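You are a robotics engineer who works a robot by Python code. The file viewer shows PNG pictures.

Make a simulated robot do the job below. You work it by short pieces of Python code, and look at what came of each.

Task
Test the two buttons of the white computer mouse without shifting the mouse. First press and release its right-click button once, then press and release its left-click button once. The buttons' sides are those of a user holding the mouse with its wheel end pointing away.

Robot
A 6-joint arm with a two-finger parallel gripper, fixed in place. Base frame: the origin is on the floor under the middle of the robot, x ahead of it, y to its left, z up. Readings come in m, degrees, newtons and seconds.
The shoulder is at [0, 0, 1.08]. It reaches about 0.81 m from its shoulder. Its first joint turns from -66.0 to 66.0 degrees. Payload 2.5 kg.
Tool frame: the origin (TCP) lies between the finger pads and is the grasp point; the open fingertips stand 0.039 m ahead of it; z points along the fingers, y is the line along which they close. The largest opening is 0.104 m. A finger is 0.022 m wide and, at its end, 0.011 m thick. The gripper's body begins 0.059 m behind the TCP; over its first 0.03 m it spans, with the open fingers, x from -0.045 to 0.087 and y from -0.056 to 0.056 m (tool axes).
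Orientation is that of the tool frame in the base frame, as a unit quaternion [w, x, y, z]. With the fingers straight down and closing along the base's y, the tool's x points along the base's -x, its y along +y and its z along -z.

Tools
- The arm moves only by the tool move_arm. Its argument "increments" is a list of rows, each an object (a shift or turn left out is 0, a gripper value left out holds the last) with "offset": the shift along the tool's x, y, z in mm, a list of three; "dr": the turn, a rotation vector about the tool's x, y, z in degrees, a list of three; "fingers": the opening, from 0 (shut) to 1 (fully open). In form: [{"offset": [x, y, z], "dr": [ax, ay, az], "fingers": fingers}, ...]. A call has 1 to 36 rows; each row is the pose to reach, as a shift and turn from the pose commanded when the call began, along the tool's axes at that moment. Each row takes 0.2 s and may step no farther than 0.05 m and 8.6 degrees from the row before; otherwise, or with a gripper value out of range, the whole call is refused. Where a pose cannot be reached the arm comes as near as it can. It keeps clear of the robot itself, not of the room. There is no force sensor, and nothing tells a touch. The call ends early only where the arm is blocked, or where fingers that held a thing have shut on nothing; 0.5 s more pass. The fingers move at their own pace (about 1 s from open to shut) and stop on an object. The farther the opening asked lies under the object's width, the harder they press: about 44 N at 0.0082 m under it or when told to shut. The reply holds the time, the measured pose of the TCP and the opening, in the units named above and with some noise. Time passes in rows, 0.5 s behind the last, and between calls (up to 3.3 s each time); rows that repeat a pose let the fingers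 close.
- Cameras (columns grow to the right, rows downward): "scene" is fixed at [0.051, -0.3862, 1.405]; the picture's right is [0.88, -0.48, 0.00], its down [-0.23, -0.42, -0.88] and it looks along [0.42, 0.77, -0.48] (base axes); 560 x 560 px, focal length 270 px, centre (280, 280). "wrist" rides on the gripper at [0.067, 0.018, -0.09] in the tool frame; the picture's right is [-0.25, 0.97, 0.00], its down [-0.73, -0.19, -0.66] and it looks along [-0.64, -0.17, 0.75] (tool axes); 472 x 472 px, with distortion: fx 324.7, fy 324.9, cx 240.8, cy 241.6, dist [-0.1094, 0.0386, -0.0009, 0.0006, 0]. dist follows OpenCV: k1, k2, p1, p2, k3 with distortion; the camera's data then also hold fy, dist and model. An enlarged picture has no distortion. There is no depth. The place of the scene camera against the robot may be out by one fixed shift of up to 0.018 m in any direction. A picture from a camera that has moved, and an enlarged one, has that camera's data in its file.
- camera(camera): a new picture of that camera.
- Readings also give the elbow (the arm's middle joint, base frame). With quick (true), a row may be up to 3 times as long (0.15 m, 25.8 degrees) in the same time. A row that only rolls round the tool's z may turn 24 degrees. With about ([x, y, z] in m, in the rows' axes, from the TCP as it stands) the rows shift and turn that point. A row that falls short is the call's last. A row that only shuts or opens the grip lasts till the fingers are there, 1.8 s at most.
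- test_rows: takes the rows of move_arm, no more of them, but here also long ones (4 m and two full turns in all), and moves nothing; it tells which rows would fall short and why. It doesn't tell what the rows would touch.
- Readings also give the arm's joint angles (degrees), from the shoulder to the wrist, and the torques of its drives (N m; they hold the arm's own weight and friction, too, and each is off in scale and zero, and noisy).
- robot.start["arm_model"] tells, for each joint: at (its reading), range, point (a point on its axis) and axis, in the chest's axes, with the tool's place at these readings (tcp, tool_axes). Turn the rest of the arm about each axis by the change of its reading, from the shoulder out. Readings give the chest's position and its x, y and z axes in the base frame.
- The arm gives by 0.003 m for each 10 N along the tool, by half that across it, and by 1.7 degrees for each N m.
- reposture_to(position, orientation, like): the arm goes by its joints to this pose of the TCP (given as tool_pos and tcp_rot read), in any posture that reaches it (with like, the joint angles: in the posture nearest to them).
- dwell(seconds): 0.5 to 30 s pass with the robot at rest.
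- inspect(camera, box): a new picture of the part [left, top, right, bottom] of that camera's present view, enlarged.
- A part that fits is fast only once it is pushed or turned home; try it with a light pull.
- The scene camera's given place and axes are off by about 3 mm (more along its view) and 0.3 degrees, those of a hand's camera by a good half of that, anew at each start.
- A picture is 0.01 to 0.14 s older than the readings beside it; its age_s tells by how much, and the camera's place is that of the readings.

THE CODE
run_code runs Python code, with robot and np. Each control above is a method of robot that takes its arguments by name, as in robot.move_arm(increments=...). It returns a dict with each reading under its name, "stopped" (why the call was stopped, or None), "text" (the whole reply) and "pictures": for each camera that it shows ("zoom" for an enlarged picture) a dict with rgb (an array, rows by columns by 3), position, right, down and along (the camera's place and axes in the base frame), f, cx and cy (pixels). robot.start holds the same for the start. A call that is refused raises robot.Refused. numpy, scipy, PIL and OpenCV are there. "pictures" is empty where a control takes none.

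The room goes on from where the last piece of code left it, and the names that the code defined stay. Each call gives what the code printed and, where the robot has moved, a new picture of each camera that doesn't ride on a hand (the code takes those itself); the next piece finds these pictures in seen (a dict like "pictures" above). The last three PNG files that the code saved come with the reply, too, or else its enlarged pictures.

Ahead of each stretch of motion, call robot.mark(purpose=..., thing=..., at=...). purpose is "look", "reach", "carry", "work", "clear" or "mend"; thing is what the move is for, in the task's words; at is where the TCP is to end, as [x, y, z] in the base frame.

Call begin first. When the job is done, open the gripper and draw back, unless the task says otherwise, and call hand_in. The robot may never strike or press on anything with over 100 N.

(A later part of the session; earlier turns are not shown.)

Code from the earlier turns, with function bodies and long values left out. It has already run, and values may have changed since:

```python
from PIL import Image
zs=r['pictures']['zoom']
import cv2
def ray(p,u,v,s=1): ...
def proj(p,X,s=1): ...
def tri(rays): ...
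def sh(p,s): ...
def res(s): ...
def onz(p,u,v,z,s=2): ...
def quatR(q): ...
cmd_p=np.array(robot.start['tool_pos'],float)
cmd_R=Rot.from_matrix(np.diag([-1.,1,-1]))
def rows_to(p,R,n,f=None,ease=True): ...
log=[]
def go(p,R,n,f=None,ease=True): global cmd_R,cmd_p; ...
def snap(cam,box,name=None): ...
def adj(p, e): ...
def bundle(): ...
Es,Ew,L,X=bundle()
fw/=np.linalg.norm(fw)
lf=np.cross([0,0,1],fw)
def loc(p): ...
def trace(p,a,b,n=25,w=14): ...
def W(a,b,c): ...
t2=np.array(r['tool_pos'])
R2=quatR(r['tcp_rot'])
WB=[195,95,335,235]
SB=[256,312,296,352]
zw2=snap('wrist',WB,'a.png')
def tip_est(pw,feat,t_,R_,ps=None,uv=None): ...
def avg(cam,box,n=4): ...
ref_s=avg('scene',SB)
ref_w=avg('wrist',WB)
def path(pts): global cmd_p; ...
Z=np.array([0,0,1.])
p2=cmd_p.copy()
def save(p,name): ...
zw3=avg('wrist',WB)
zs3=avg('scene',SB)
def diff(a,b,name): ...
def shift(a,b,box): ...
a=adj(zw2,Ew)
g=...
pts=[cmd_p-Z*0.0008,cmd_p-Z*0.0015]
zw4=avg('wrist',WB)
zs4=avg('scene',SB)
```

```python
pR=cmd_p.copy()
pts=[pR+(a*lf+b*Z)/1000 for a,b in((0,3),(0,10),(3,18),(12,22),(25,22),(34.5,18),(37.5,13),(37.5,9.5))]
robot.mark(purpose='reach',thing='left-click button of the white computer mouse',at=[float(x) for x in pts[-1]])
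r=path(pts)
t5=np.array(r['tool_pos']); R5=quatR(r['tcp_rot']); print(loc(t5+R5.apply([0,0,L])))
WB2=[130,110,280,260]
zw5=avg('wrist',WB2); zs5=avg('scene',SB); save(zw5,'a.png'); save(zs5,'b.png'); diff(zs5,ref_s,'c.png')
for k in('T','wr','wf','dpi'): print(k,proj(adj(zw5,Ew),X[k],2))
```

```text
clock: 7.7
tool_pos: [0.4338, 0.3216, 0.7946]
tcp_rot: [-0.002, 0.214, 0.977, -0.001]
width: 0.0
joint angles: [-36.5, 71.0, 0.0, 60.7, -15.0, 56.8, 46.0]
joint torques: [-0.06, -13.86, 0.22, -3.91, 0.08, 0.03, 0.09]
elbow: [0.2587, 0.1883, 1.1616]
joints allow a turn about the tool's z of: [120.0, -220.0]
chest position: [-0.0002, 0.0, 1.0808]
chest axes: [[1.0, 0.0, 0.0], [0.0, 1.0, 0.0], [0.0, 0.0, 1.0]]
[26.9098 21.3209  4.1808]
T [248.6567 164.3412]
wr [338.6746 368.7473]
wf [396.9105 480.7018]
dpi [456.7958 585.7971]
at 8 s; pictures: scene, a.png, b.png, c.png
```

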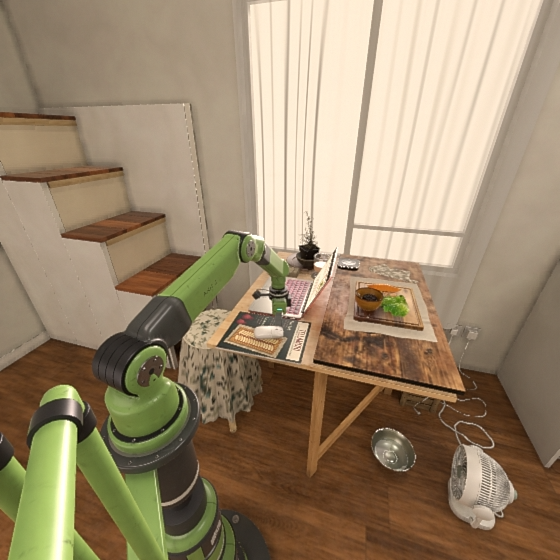

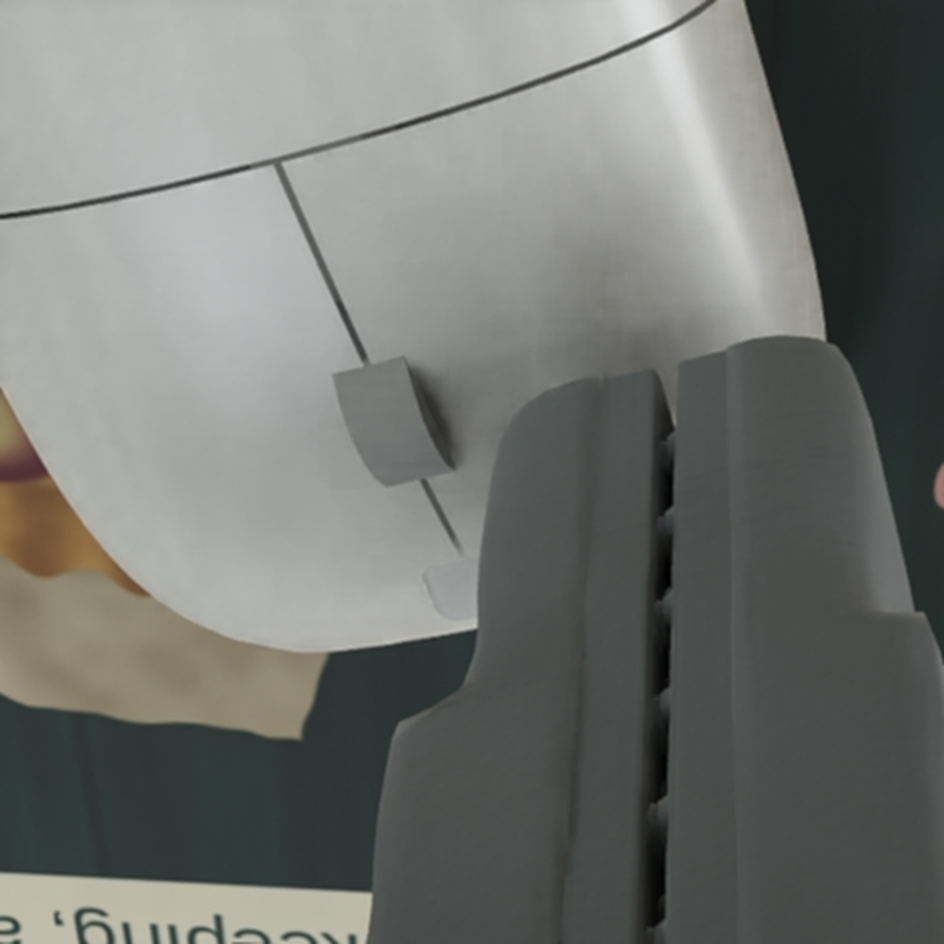

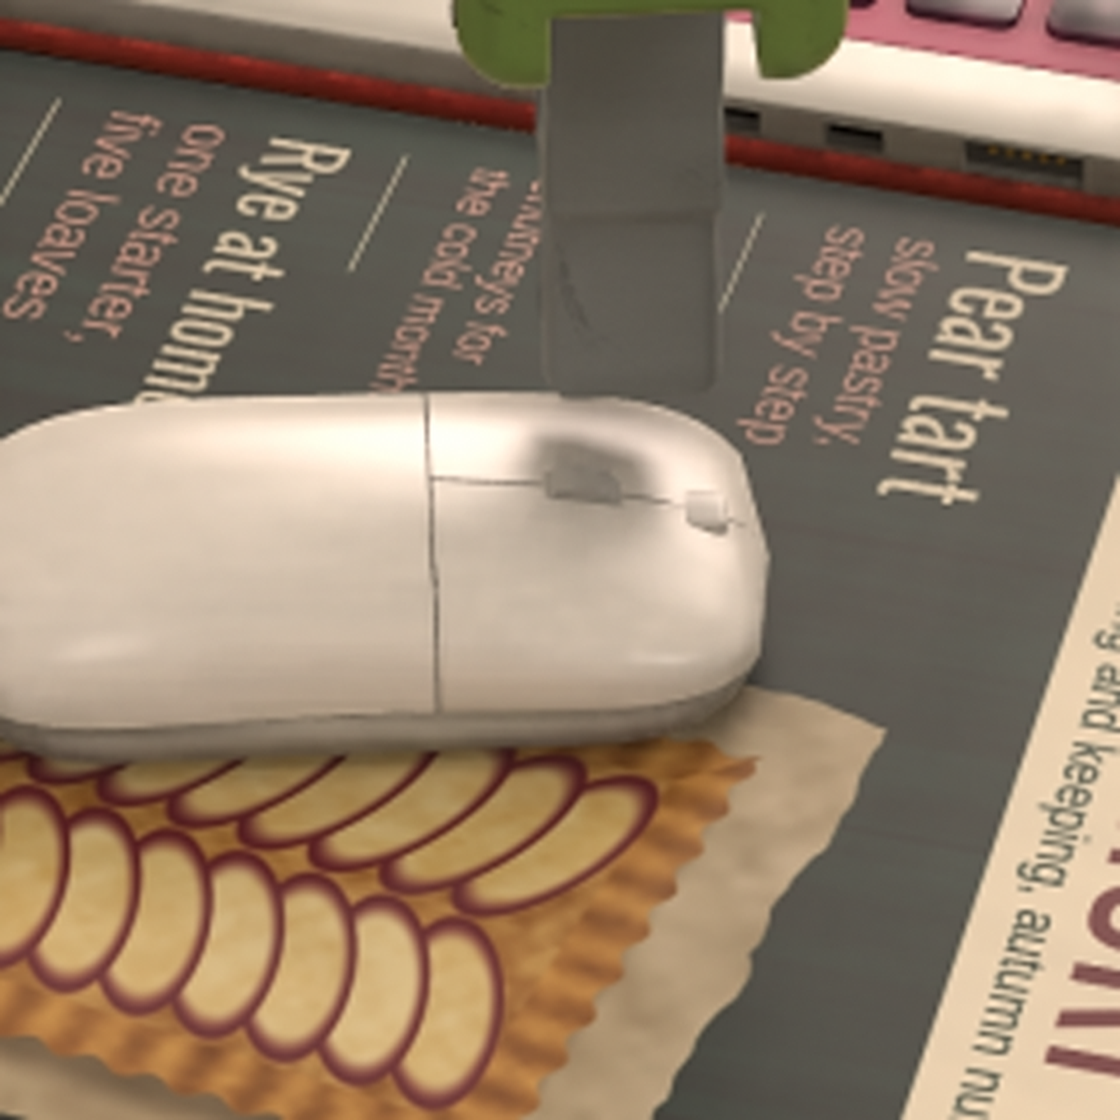

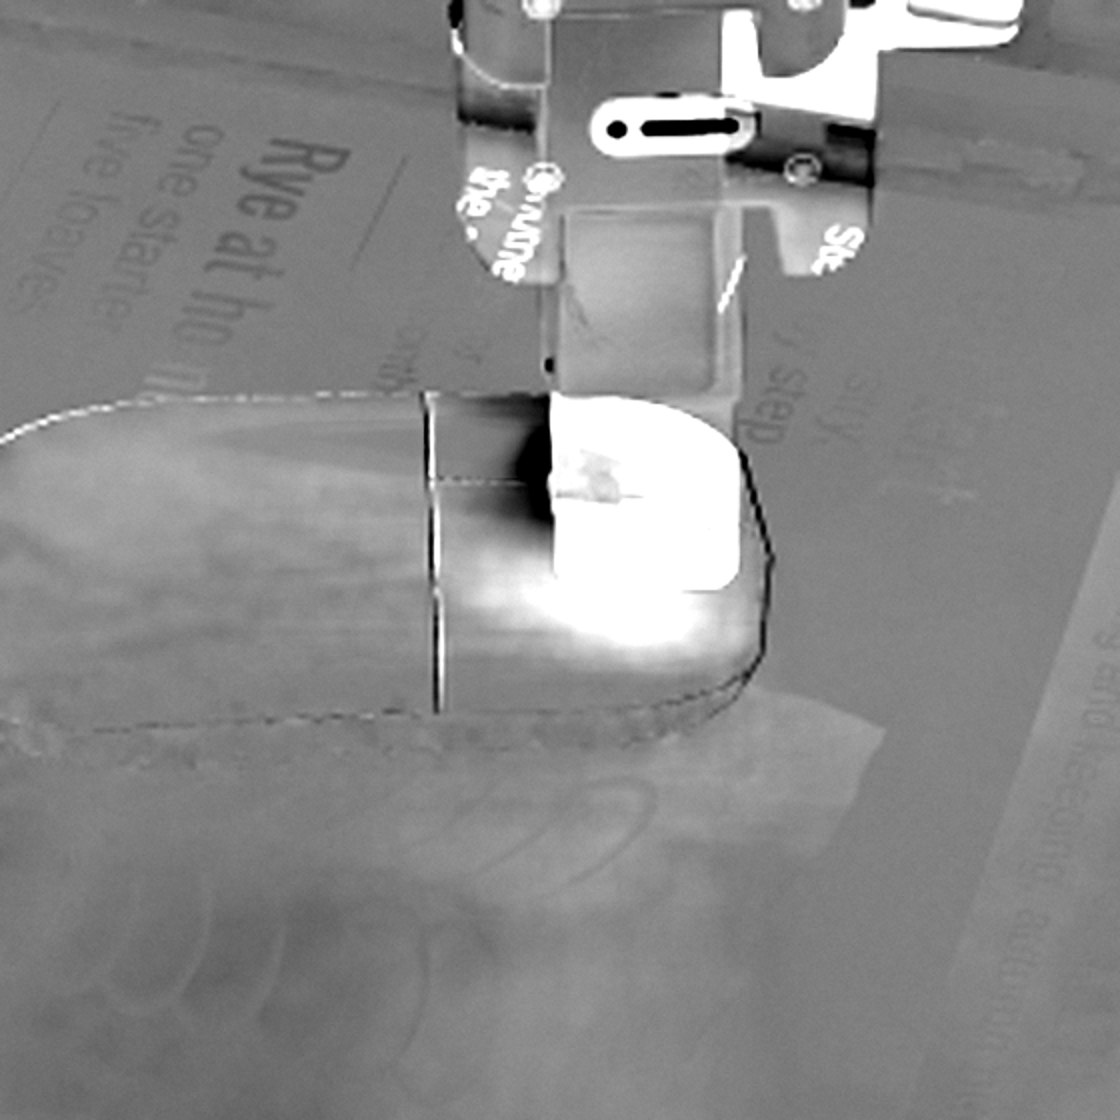

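```python
print(tip_est(zw5,{'T':(276,160),'wr':(367,364),'wf':(423,480)},t5,R5,zs5,(633,392)))
p5=cmd_p.copy()
pts=[p5+(a*lf-b*Z)/1000 for a,b in((-0.5,1.5),(-1,3.5),(-1,5.5),(-1,7),(-1,8.4),(-1,9.7))]
robot.mark(purpose='work',thing='left-click button of the white computer mouse',at=[float(x) for x in pts[-1]])
r=path(pts); print(cmd_p)
zw6=avg('wrist',WB2); zs6=avg('scene',SB); save(zw6,'a.png'); save(zs6,'b.png'); diff(zs6,zs5,'c.png')
print('gripper',shift(zs5,zs6,(545,2,730,40)),shift(zs5,zs6,(560,180,700,340)))
g=t5+R5.apply([0,-0.05,-0.06]); a=adj(zs6,Es)
print('per mm down',proj(a,g-Z/1000,2)-proj(a,g,2),'per mm left',proj(a,g+lf/1000,2)-proj(a,g,2))
print('body',shift(ref_s,zs6,(380,660,500,760)))
```

```text
(array([-1.1399, -1.1443,  0.7908]), array([26.3577, 19.8031,  4.9715]))
clock: 9.3
tool_pos: [0.4332, 0.3206, 0.7851]
tcp_rot: [-0.002, 0.214, 0.977, -0.001]
width: 0.0
joint angles: [-36.4, 72.0, 0.0, 60.6, -14.6, 55.6, 46.3]
joint torques: [-0.21, -12.73, 0.89, -3.33, -0.03, 0.11, 0.0]
elbow: [0.2605, 0.1948, 1.157]
joints allow a turn about the tool's z of: [120.0, -220.0]
chest position: [-0.0002, 0.0, 1.0808]
chest axes: [[1.0, 0.0, 0.0], [0.0, 1.0, 0.0], [0.0, 0.0, 1.0]]
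[0.4331 0.3202 0.7835]
gripper (array([354.073 , 565.8576]), np.float32(0.93418795)) (array([ 0.009 , 60.6206]), np.float32(0.95194566))
per mm down [0.0586 6.7158] per mm left [-0.4752 -4.8552]
body (array([-3.5568, -0.0839]), np.float32(0.99515516))
at 9 s; pictures: scene, a.png, b.png, c.png
```

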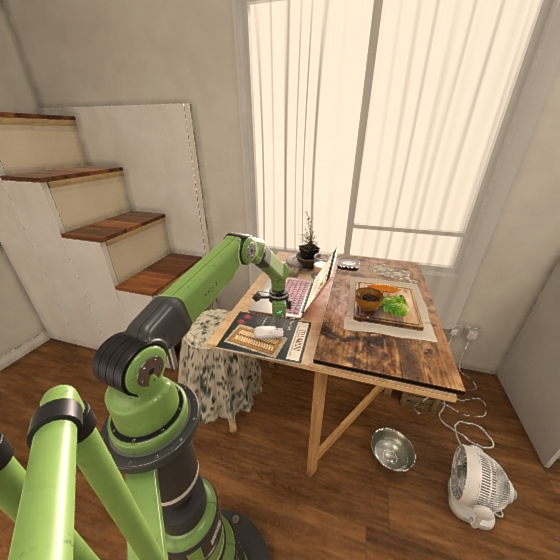

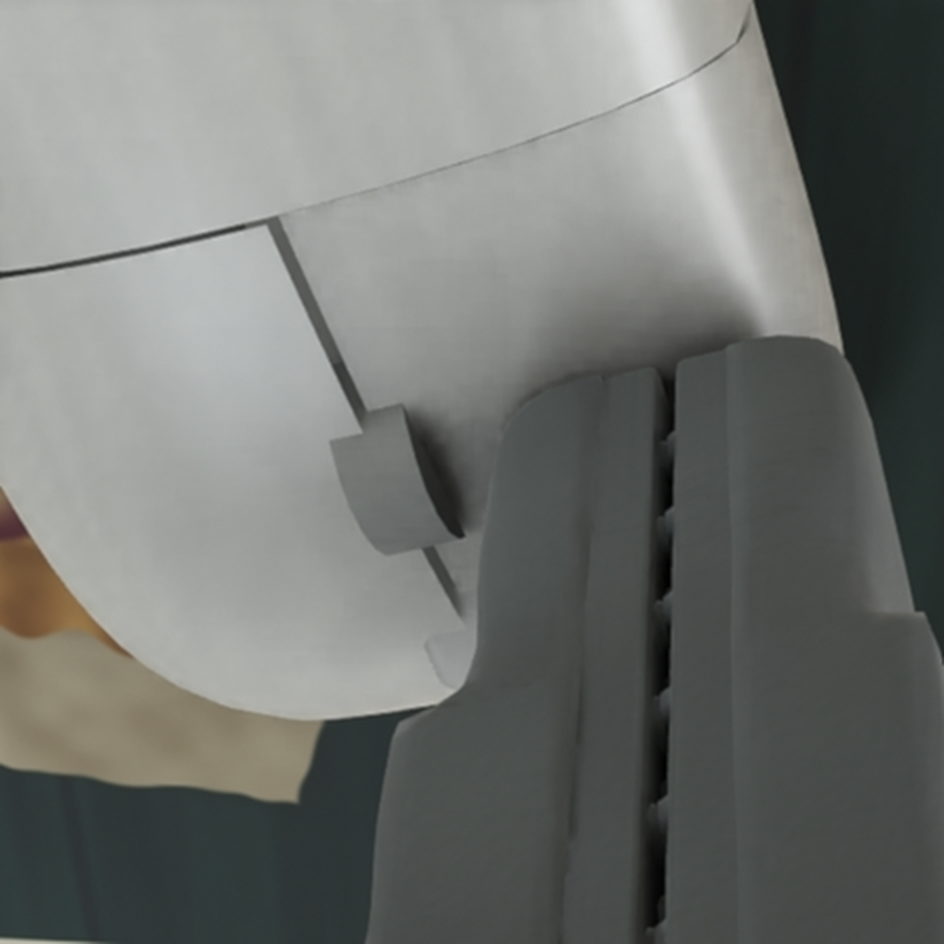

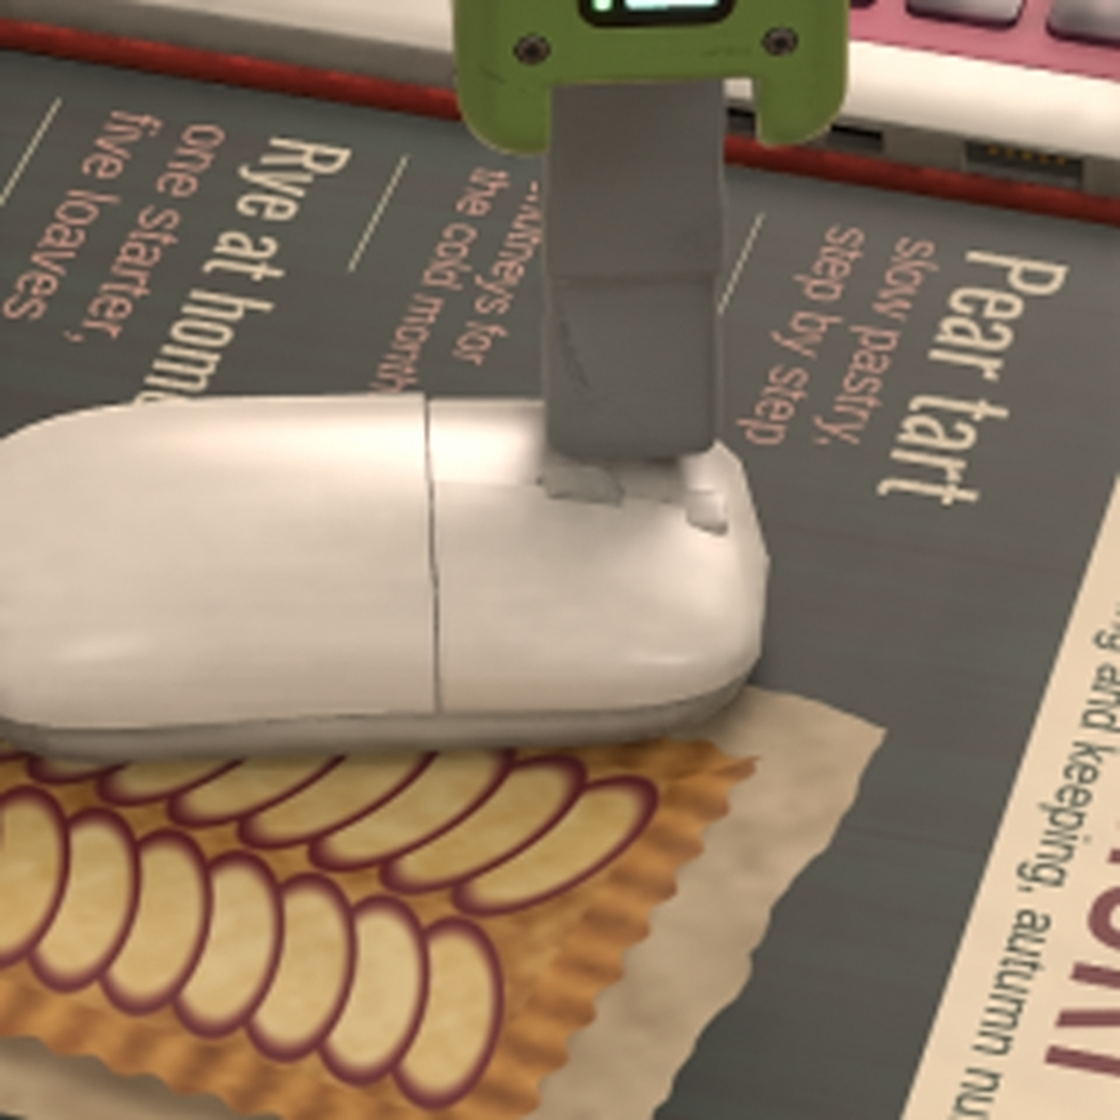

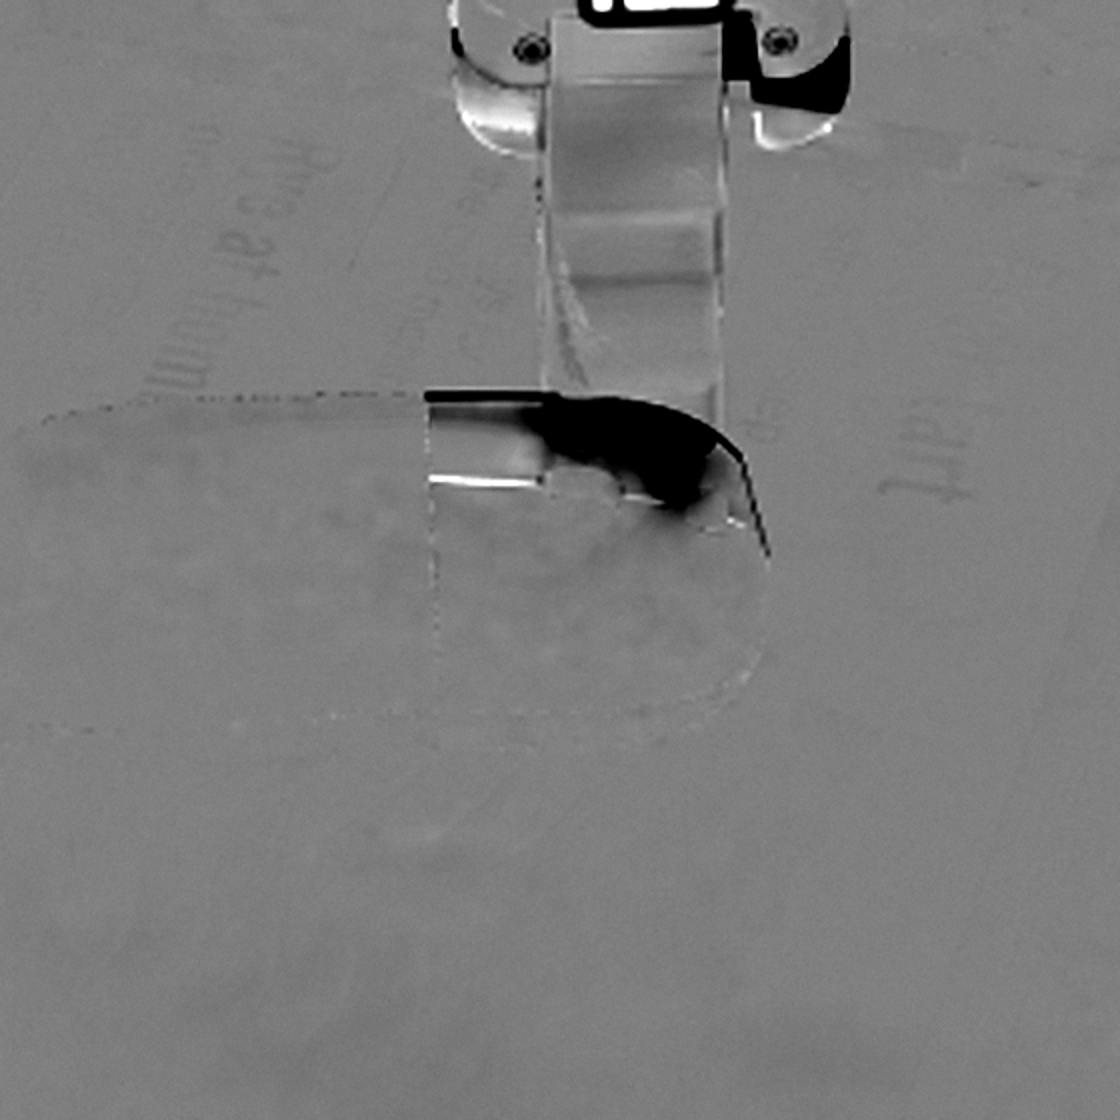

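```python
def edge(p,u0,u1):
    g=p['rgb'].astype(float).mean(2)[185:210,u0//2:u1//2].mean(1); d=np.diff(g); j=d.argmax()
    return 2*(185+j+0.5*(d[j-1]-d[j+1])/(d[j-1]-2*d[j]+d[j+1]))
a=adj(zs6,Es); g=W(5,20,-3); k=(proj(a,g-Z/1000,2)-proj(a,g,2))[1]
print('left button sink mm',(edge(zs6,440,520)-edge(zs5,440,520))/k,'body',(edge(zs6,250,360)-edge(zs5,250,360))/k)
```

```text
left button sink mm 1.261747417143095 body 0.011040254661339238
at 9 s; pictures: none, as the robot has not moved
```

```python
p6=cmd_p.copy()
seq=[(0,0,3,0),(0,0,12,0),(0,0,30,0),(-3,-4,55,1),(-9,-12,82,1),(-16,-22,105,1),(-22,-30,120,1),(-24,-33,125,1)]
pts=[p6+(a*fw+b*lf+c*Z)/1000 for a,b,c,f in seq]
rows=[{'offset':[float(x) for x in cmd_R.inv().apply(p-p6)*1000],'fingers':s[3]} for p,s in zip(pts,seq)]
robot.mark(purpose='clear',thing='white computer mouse',at=[float(x) for x in pts[-1]])
r=robot.move_arm(increments=rows); cmd_p=pts[-1]; print(r['text'])
zs7=avg('scene',[246,310,292,356]); save(zs7,'a.png'); diff(zs7,zs,'b.png')
print('front',shift(zs,zs7,(600,440,900,530)),'rear',shift(zs,zs7,(185,440,260,600)))
w7=snap('wrist',None); c=proj(w7,X['wr']); snap('wrist',[c[0]-50,max(0,c[1]-50),c[0]+50,max(0,c[1]-50)+100],'c.png');
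```

```text
clock: 11.2
tool_pos: [0.3983, 0.3007, 0.9084]
tcp_rot: [0.001, 0.214, 0.977, 0.001]
width: 0.1042
joint angles: [-37.0, 50.5, 0.0, 79.1, -15.8, 58.7, 46.1]
joint torques: [-0.6, -12.79, 0.24, -4.35, 0.02, 0.19, 0.05]
elbow: [0.215, 0.1621, 1.2679]
joints allow a turn about the tool's z of: [120.0, -210.0]
chest position: [-0.0002, 0.0, 1.0808]
chest axes: [[1.0, 0.0, 0.0], [0.0, 1.0, 0.0], [0.0, 0.0, 1.0]]
front (array([-3.7164, -0.3238]), np.float32(0.98659545)) rear (array([-3.594 , -0.1186]), np.float32(0.99460965))
at 11 s; pictures: scene, a.png, b.png, c.png
```

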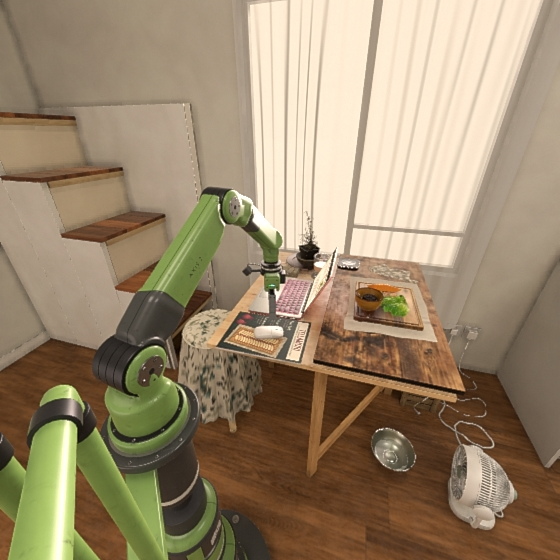

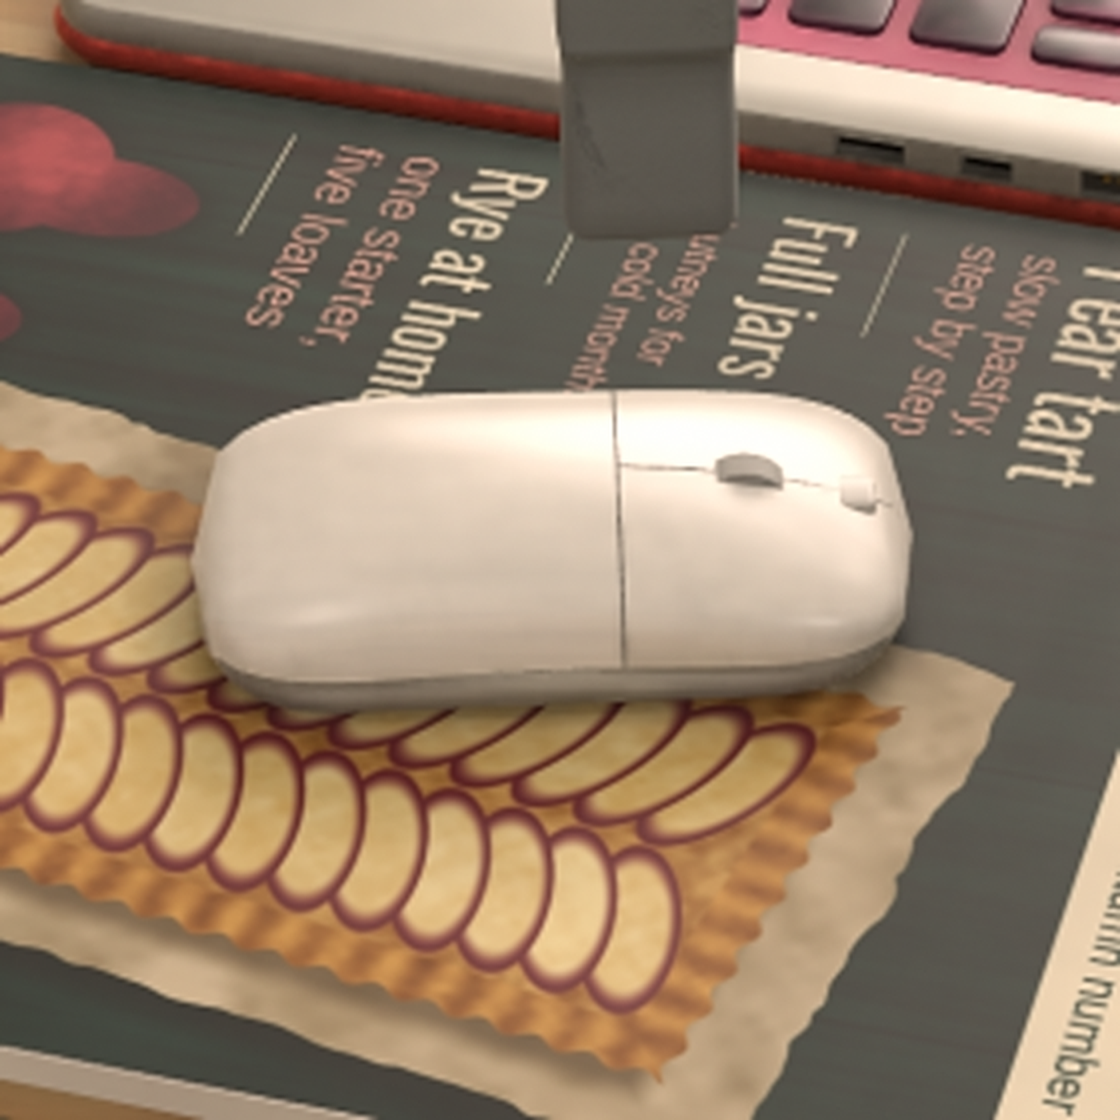

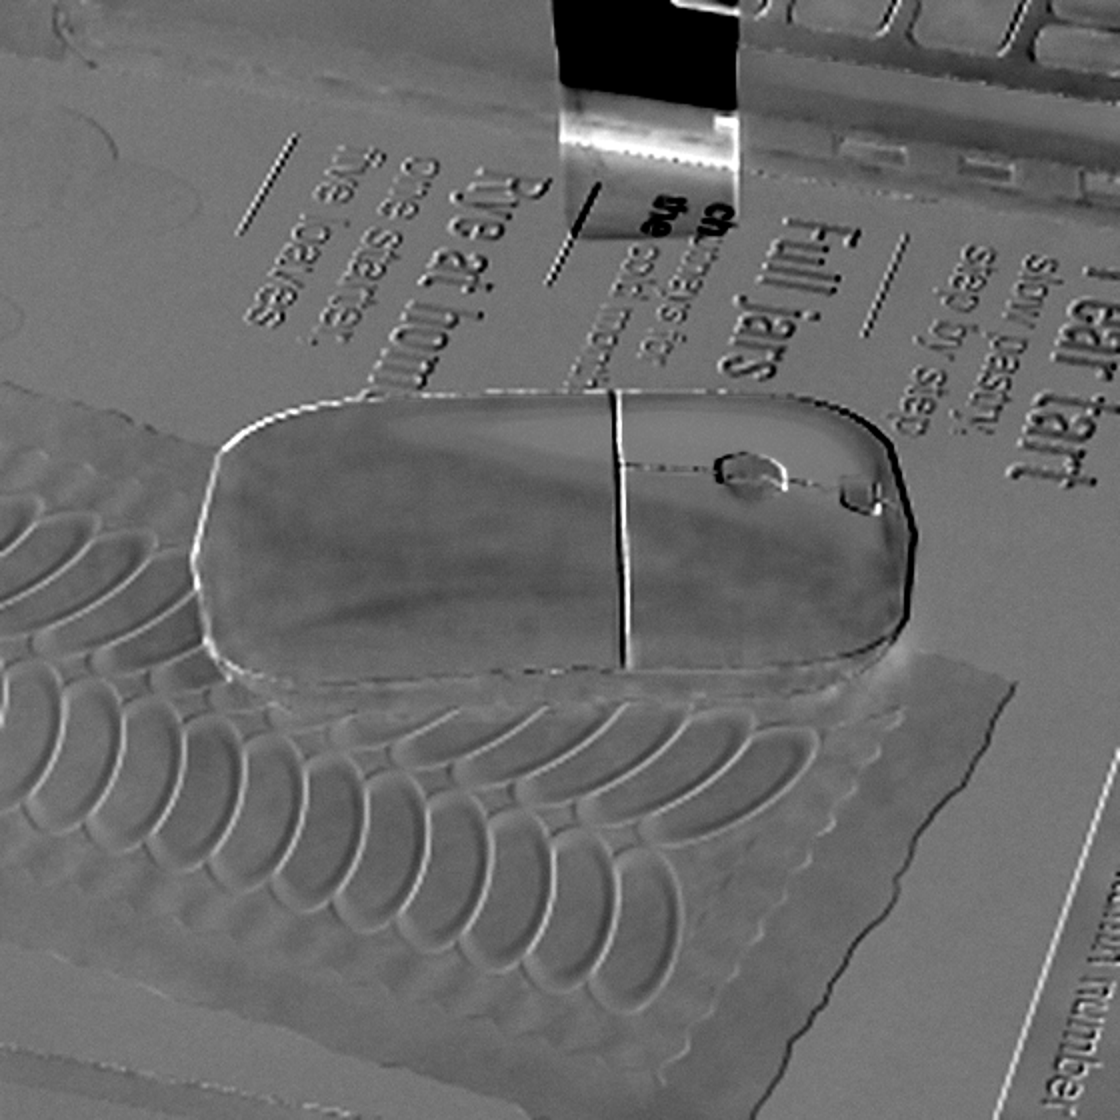

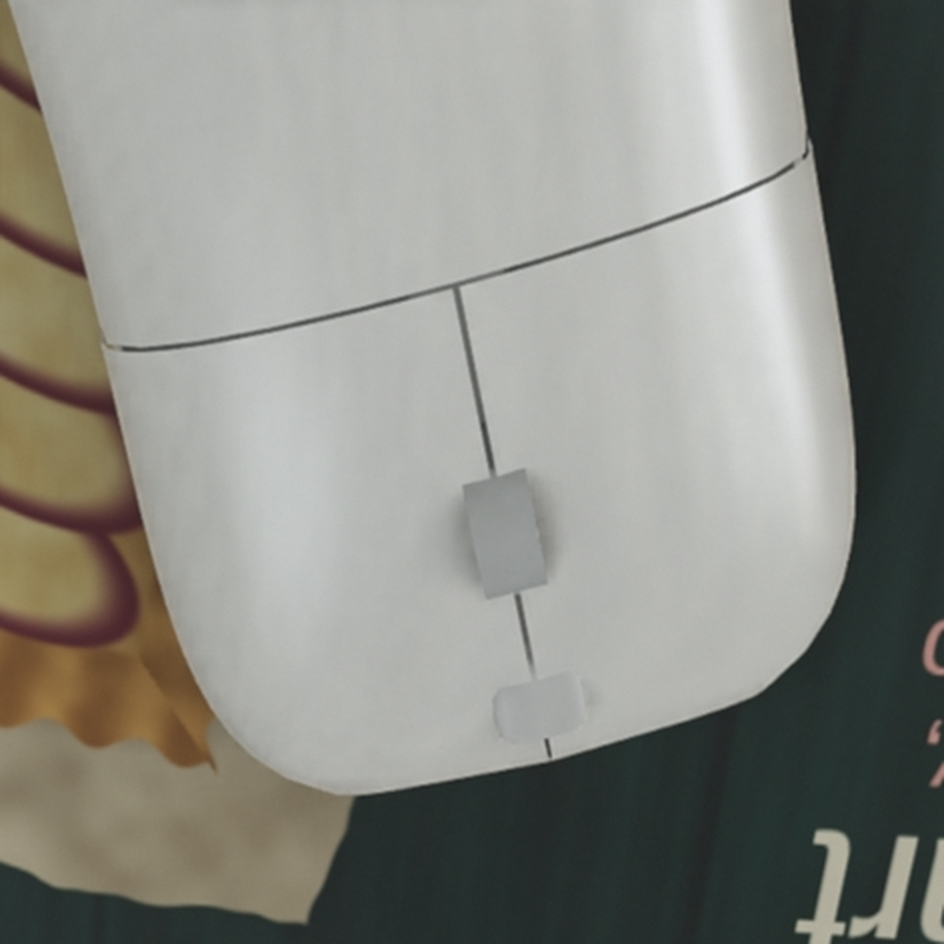

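Request:
hand_in()

```text
Handed in.
```

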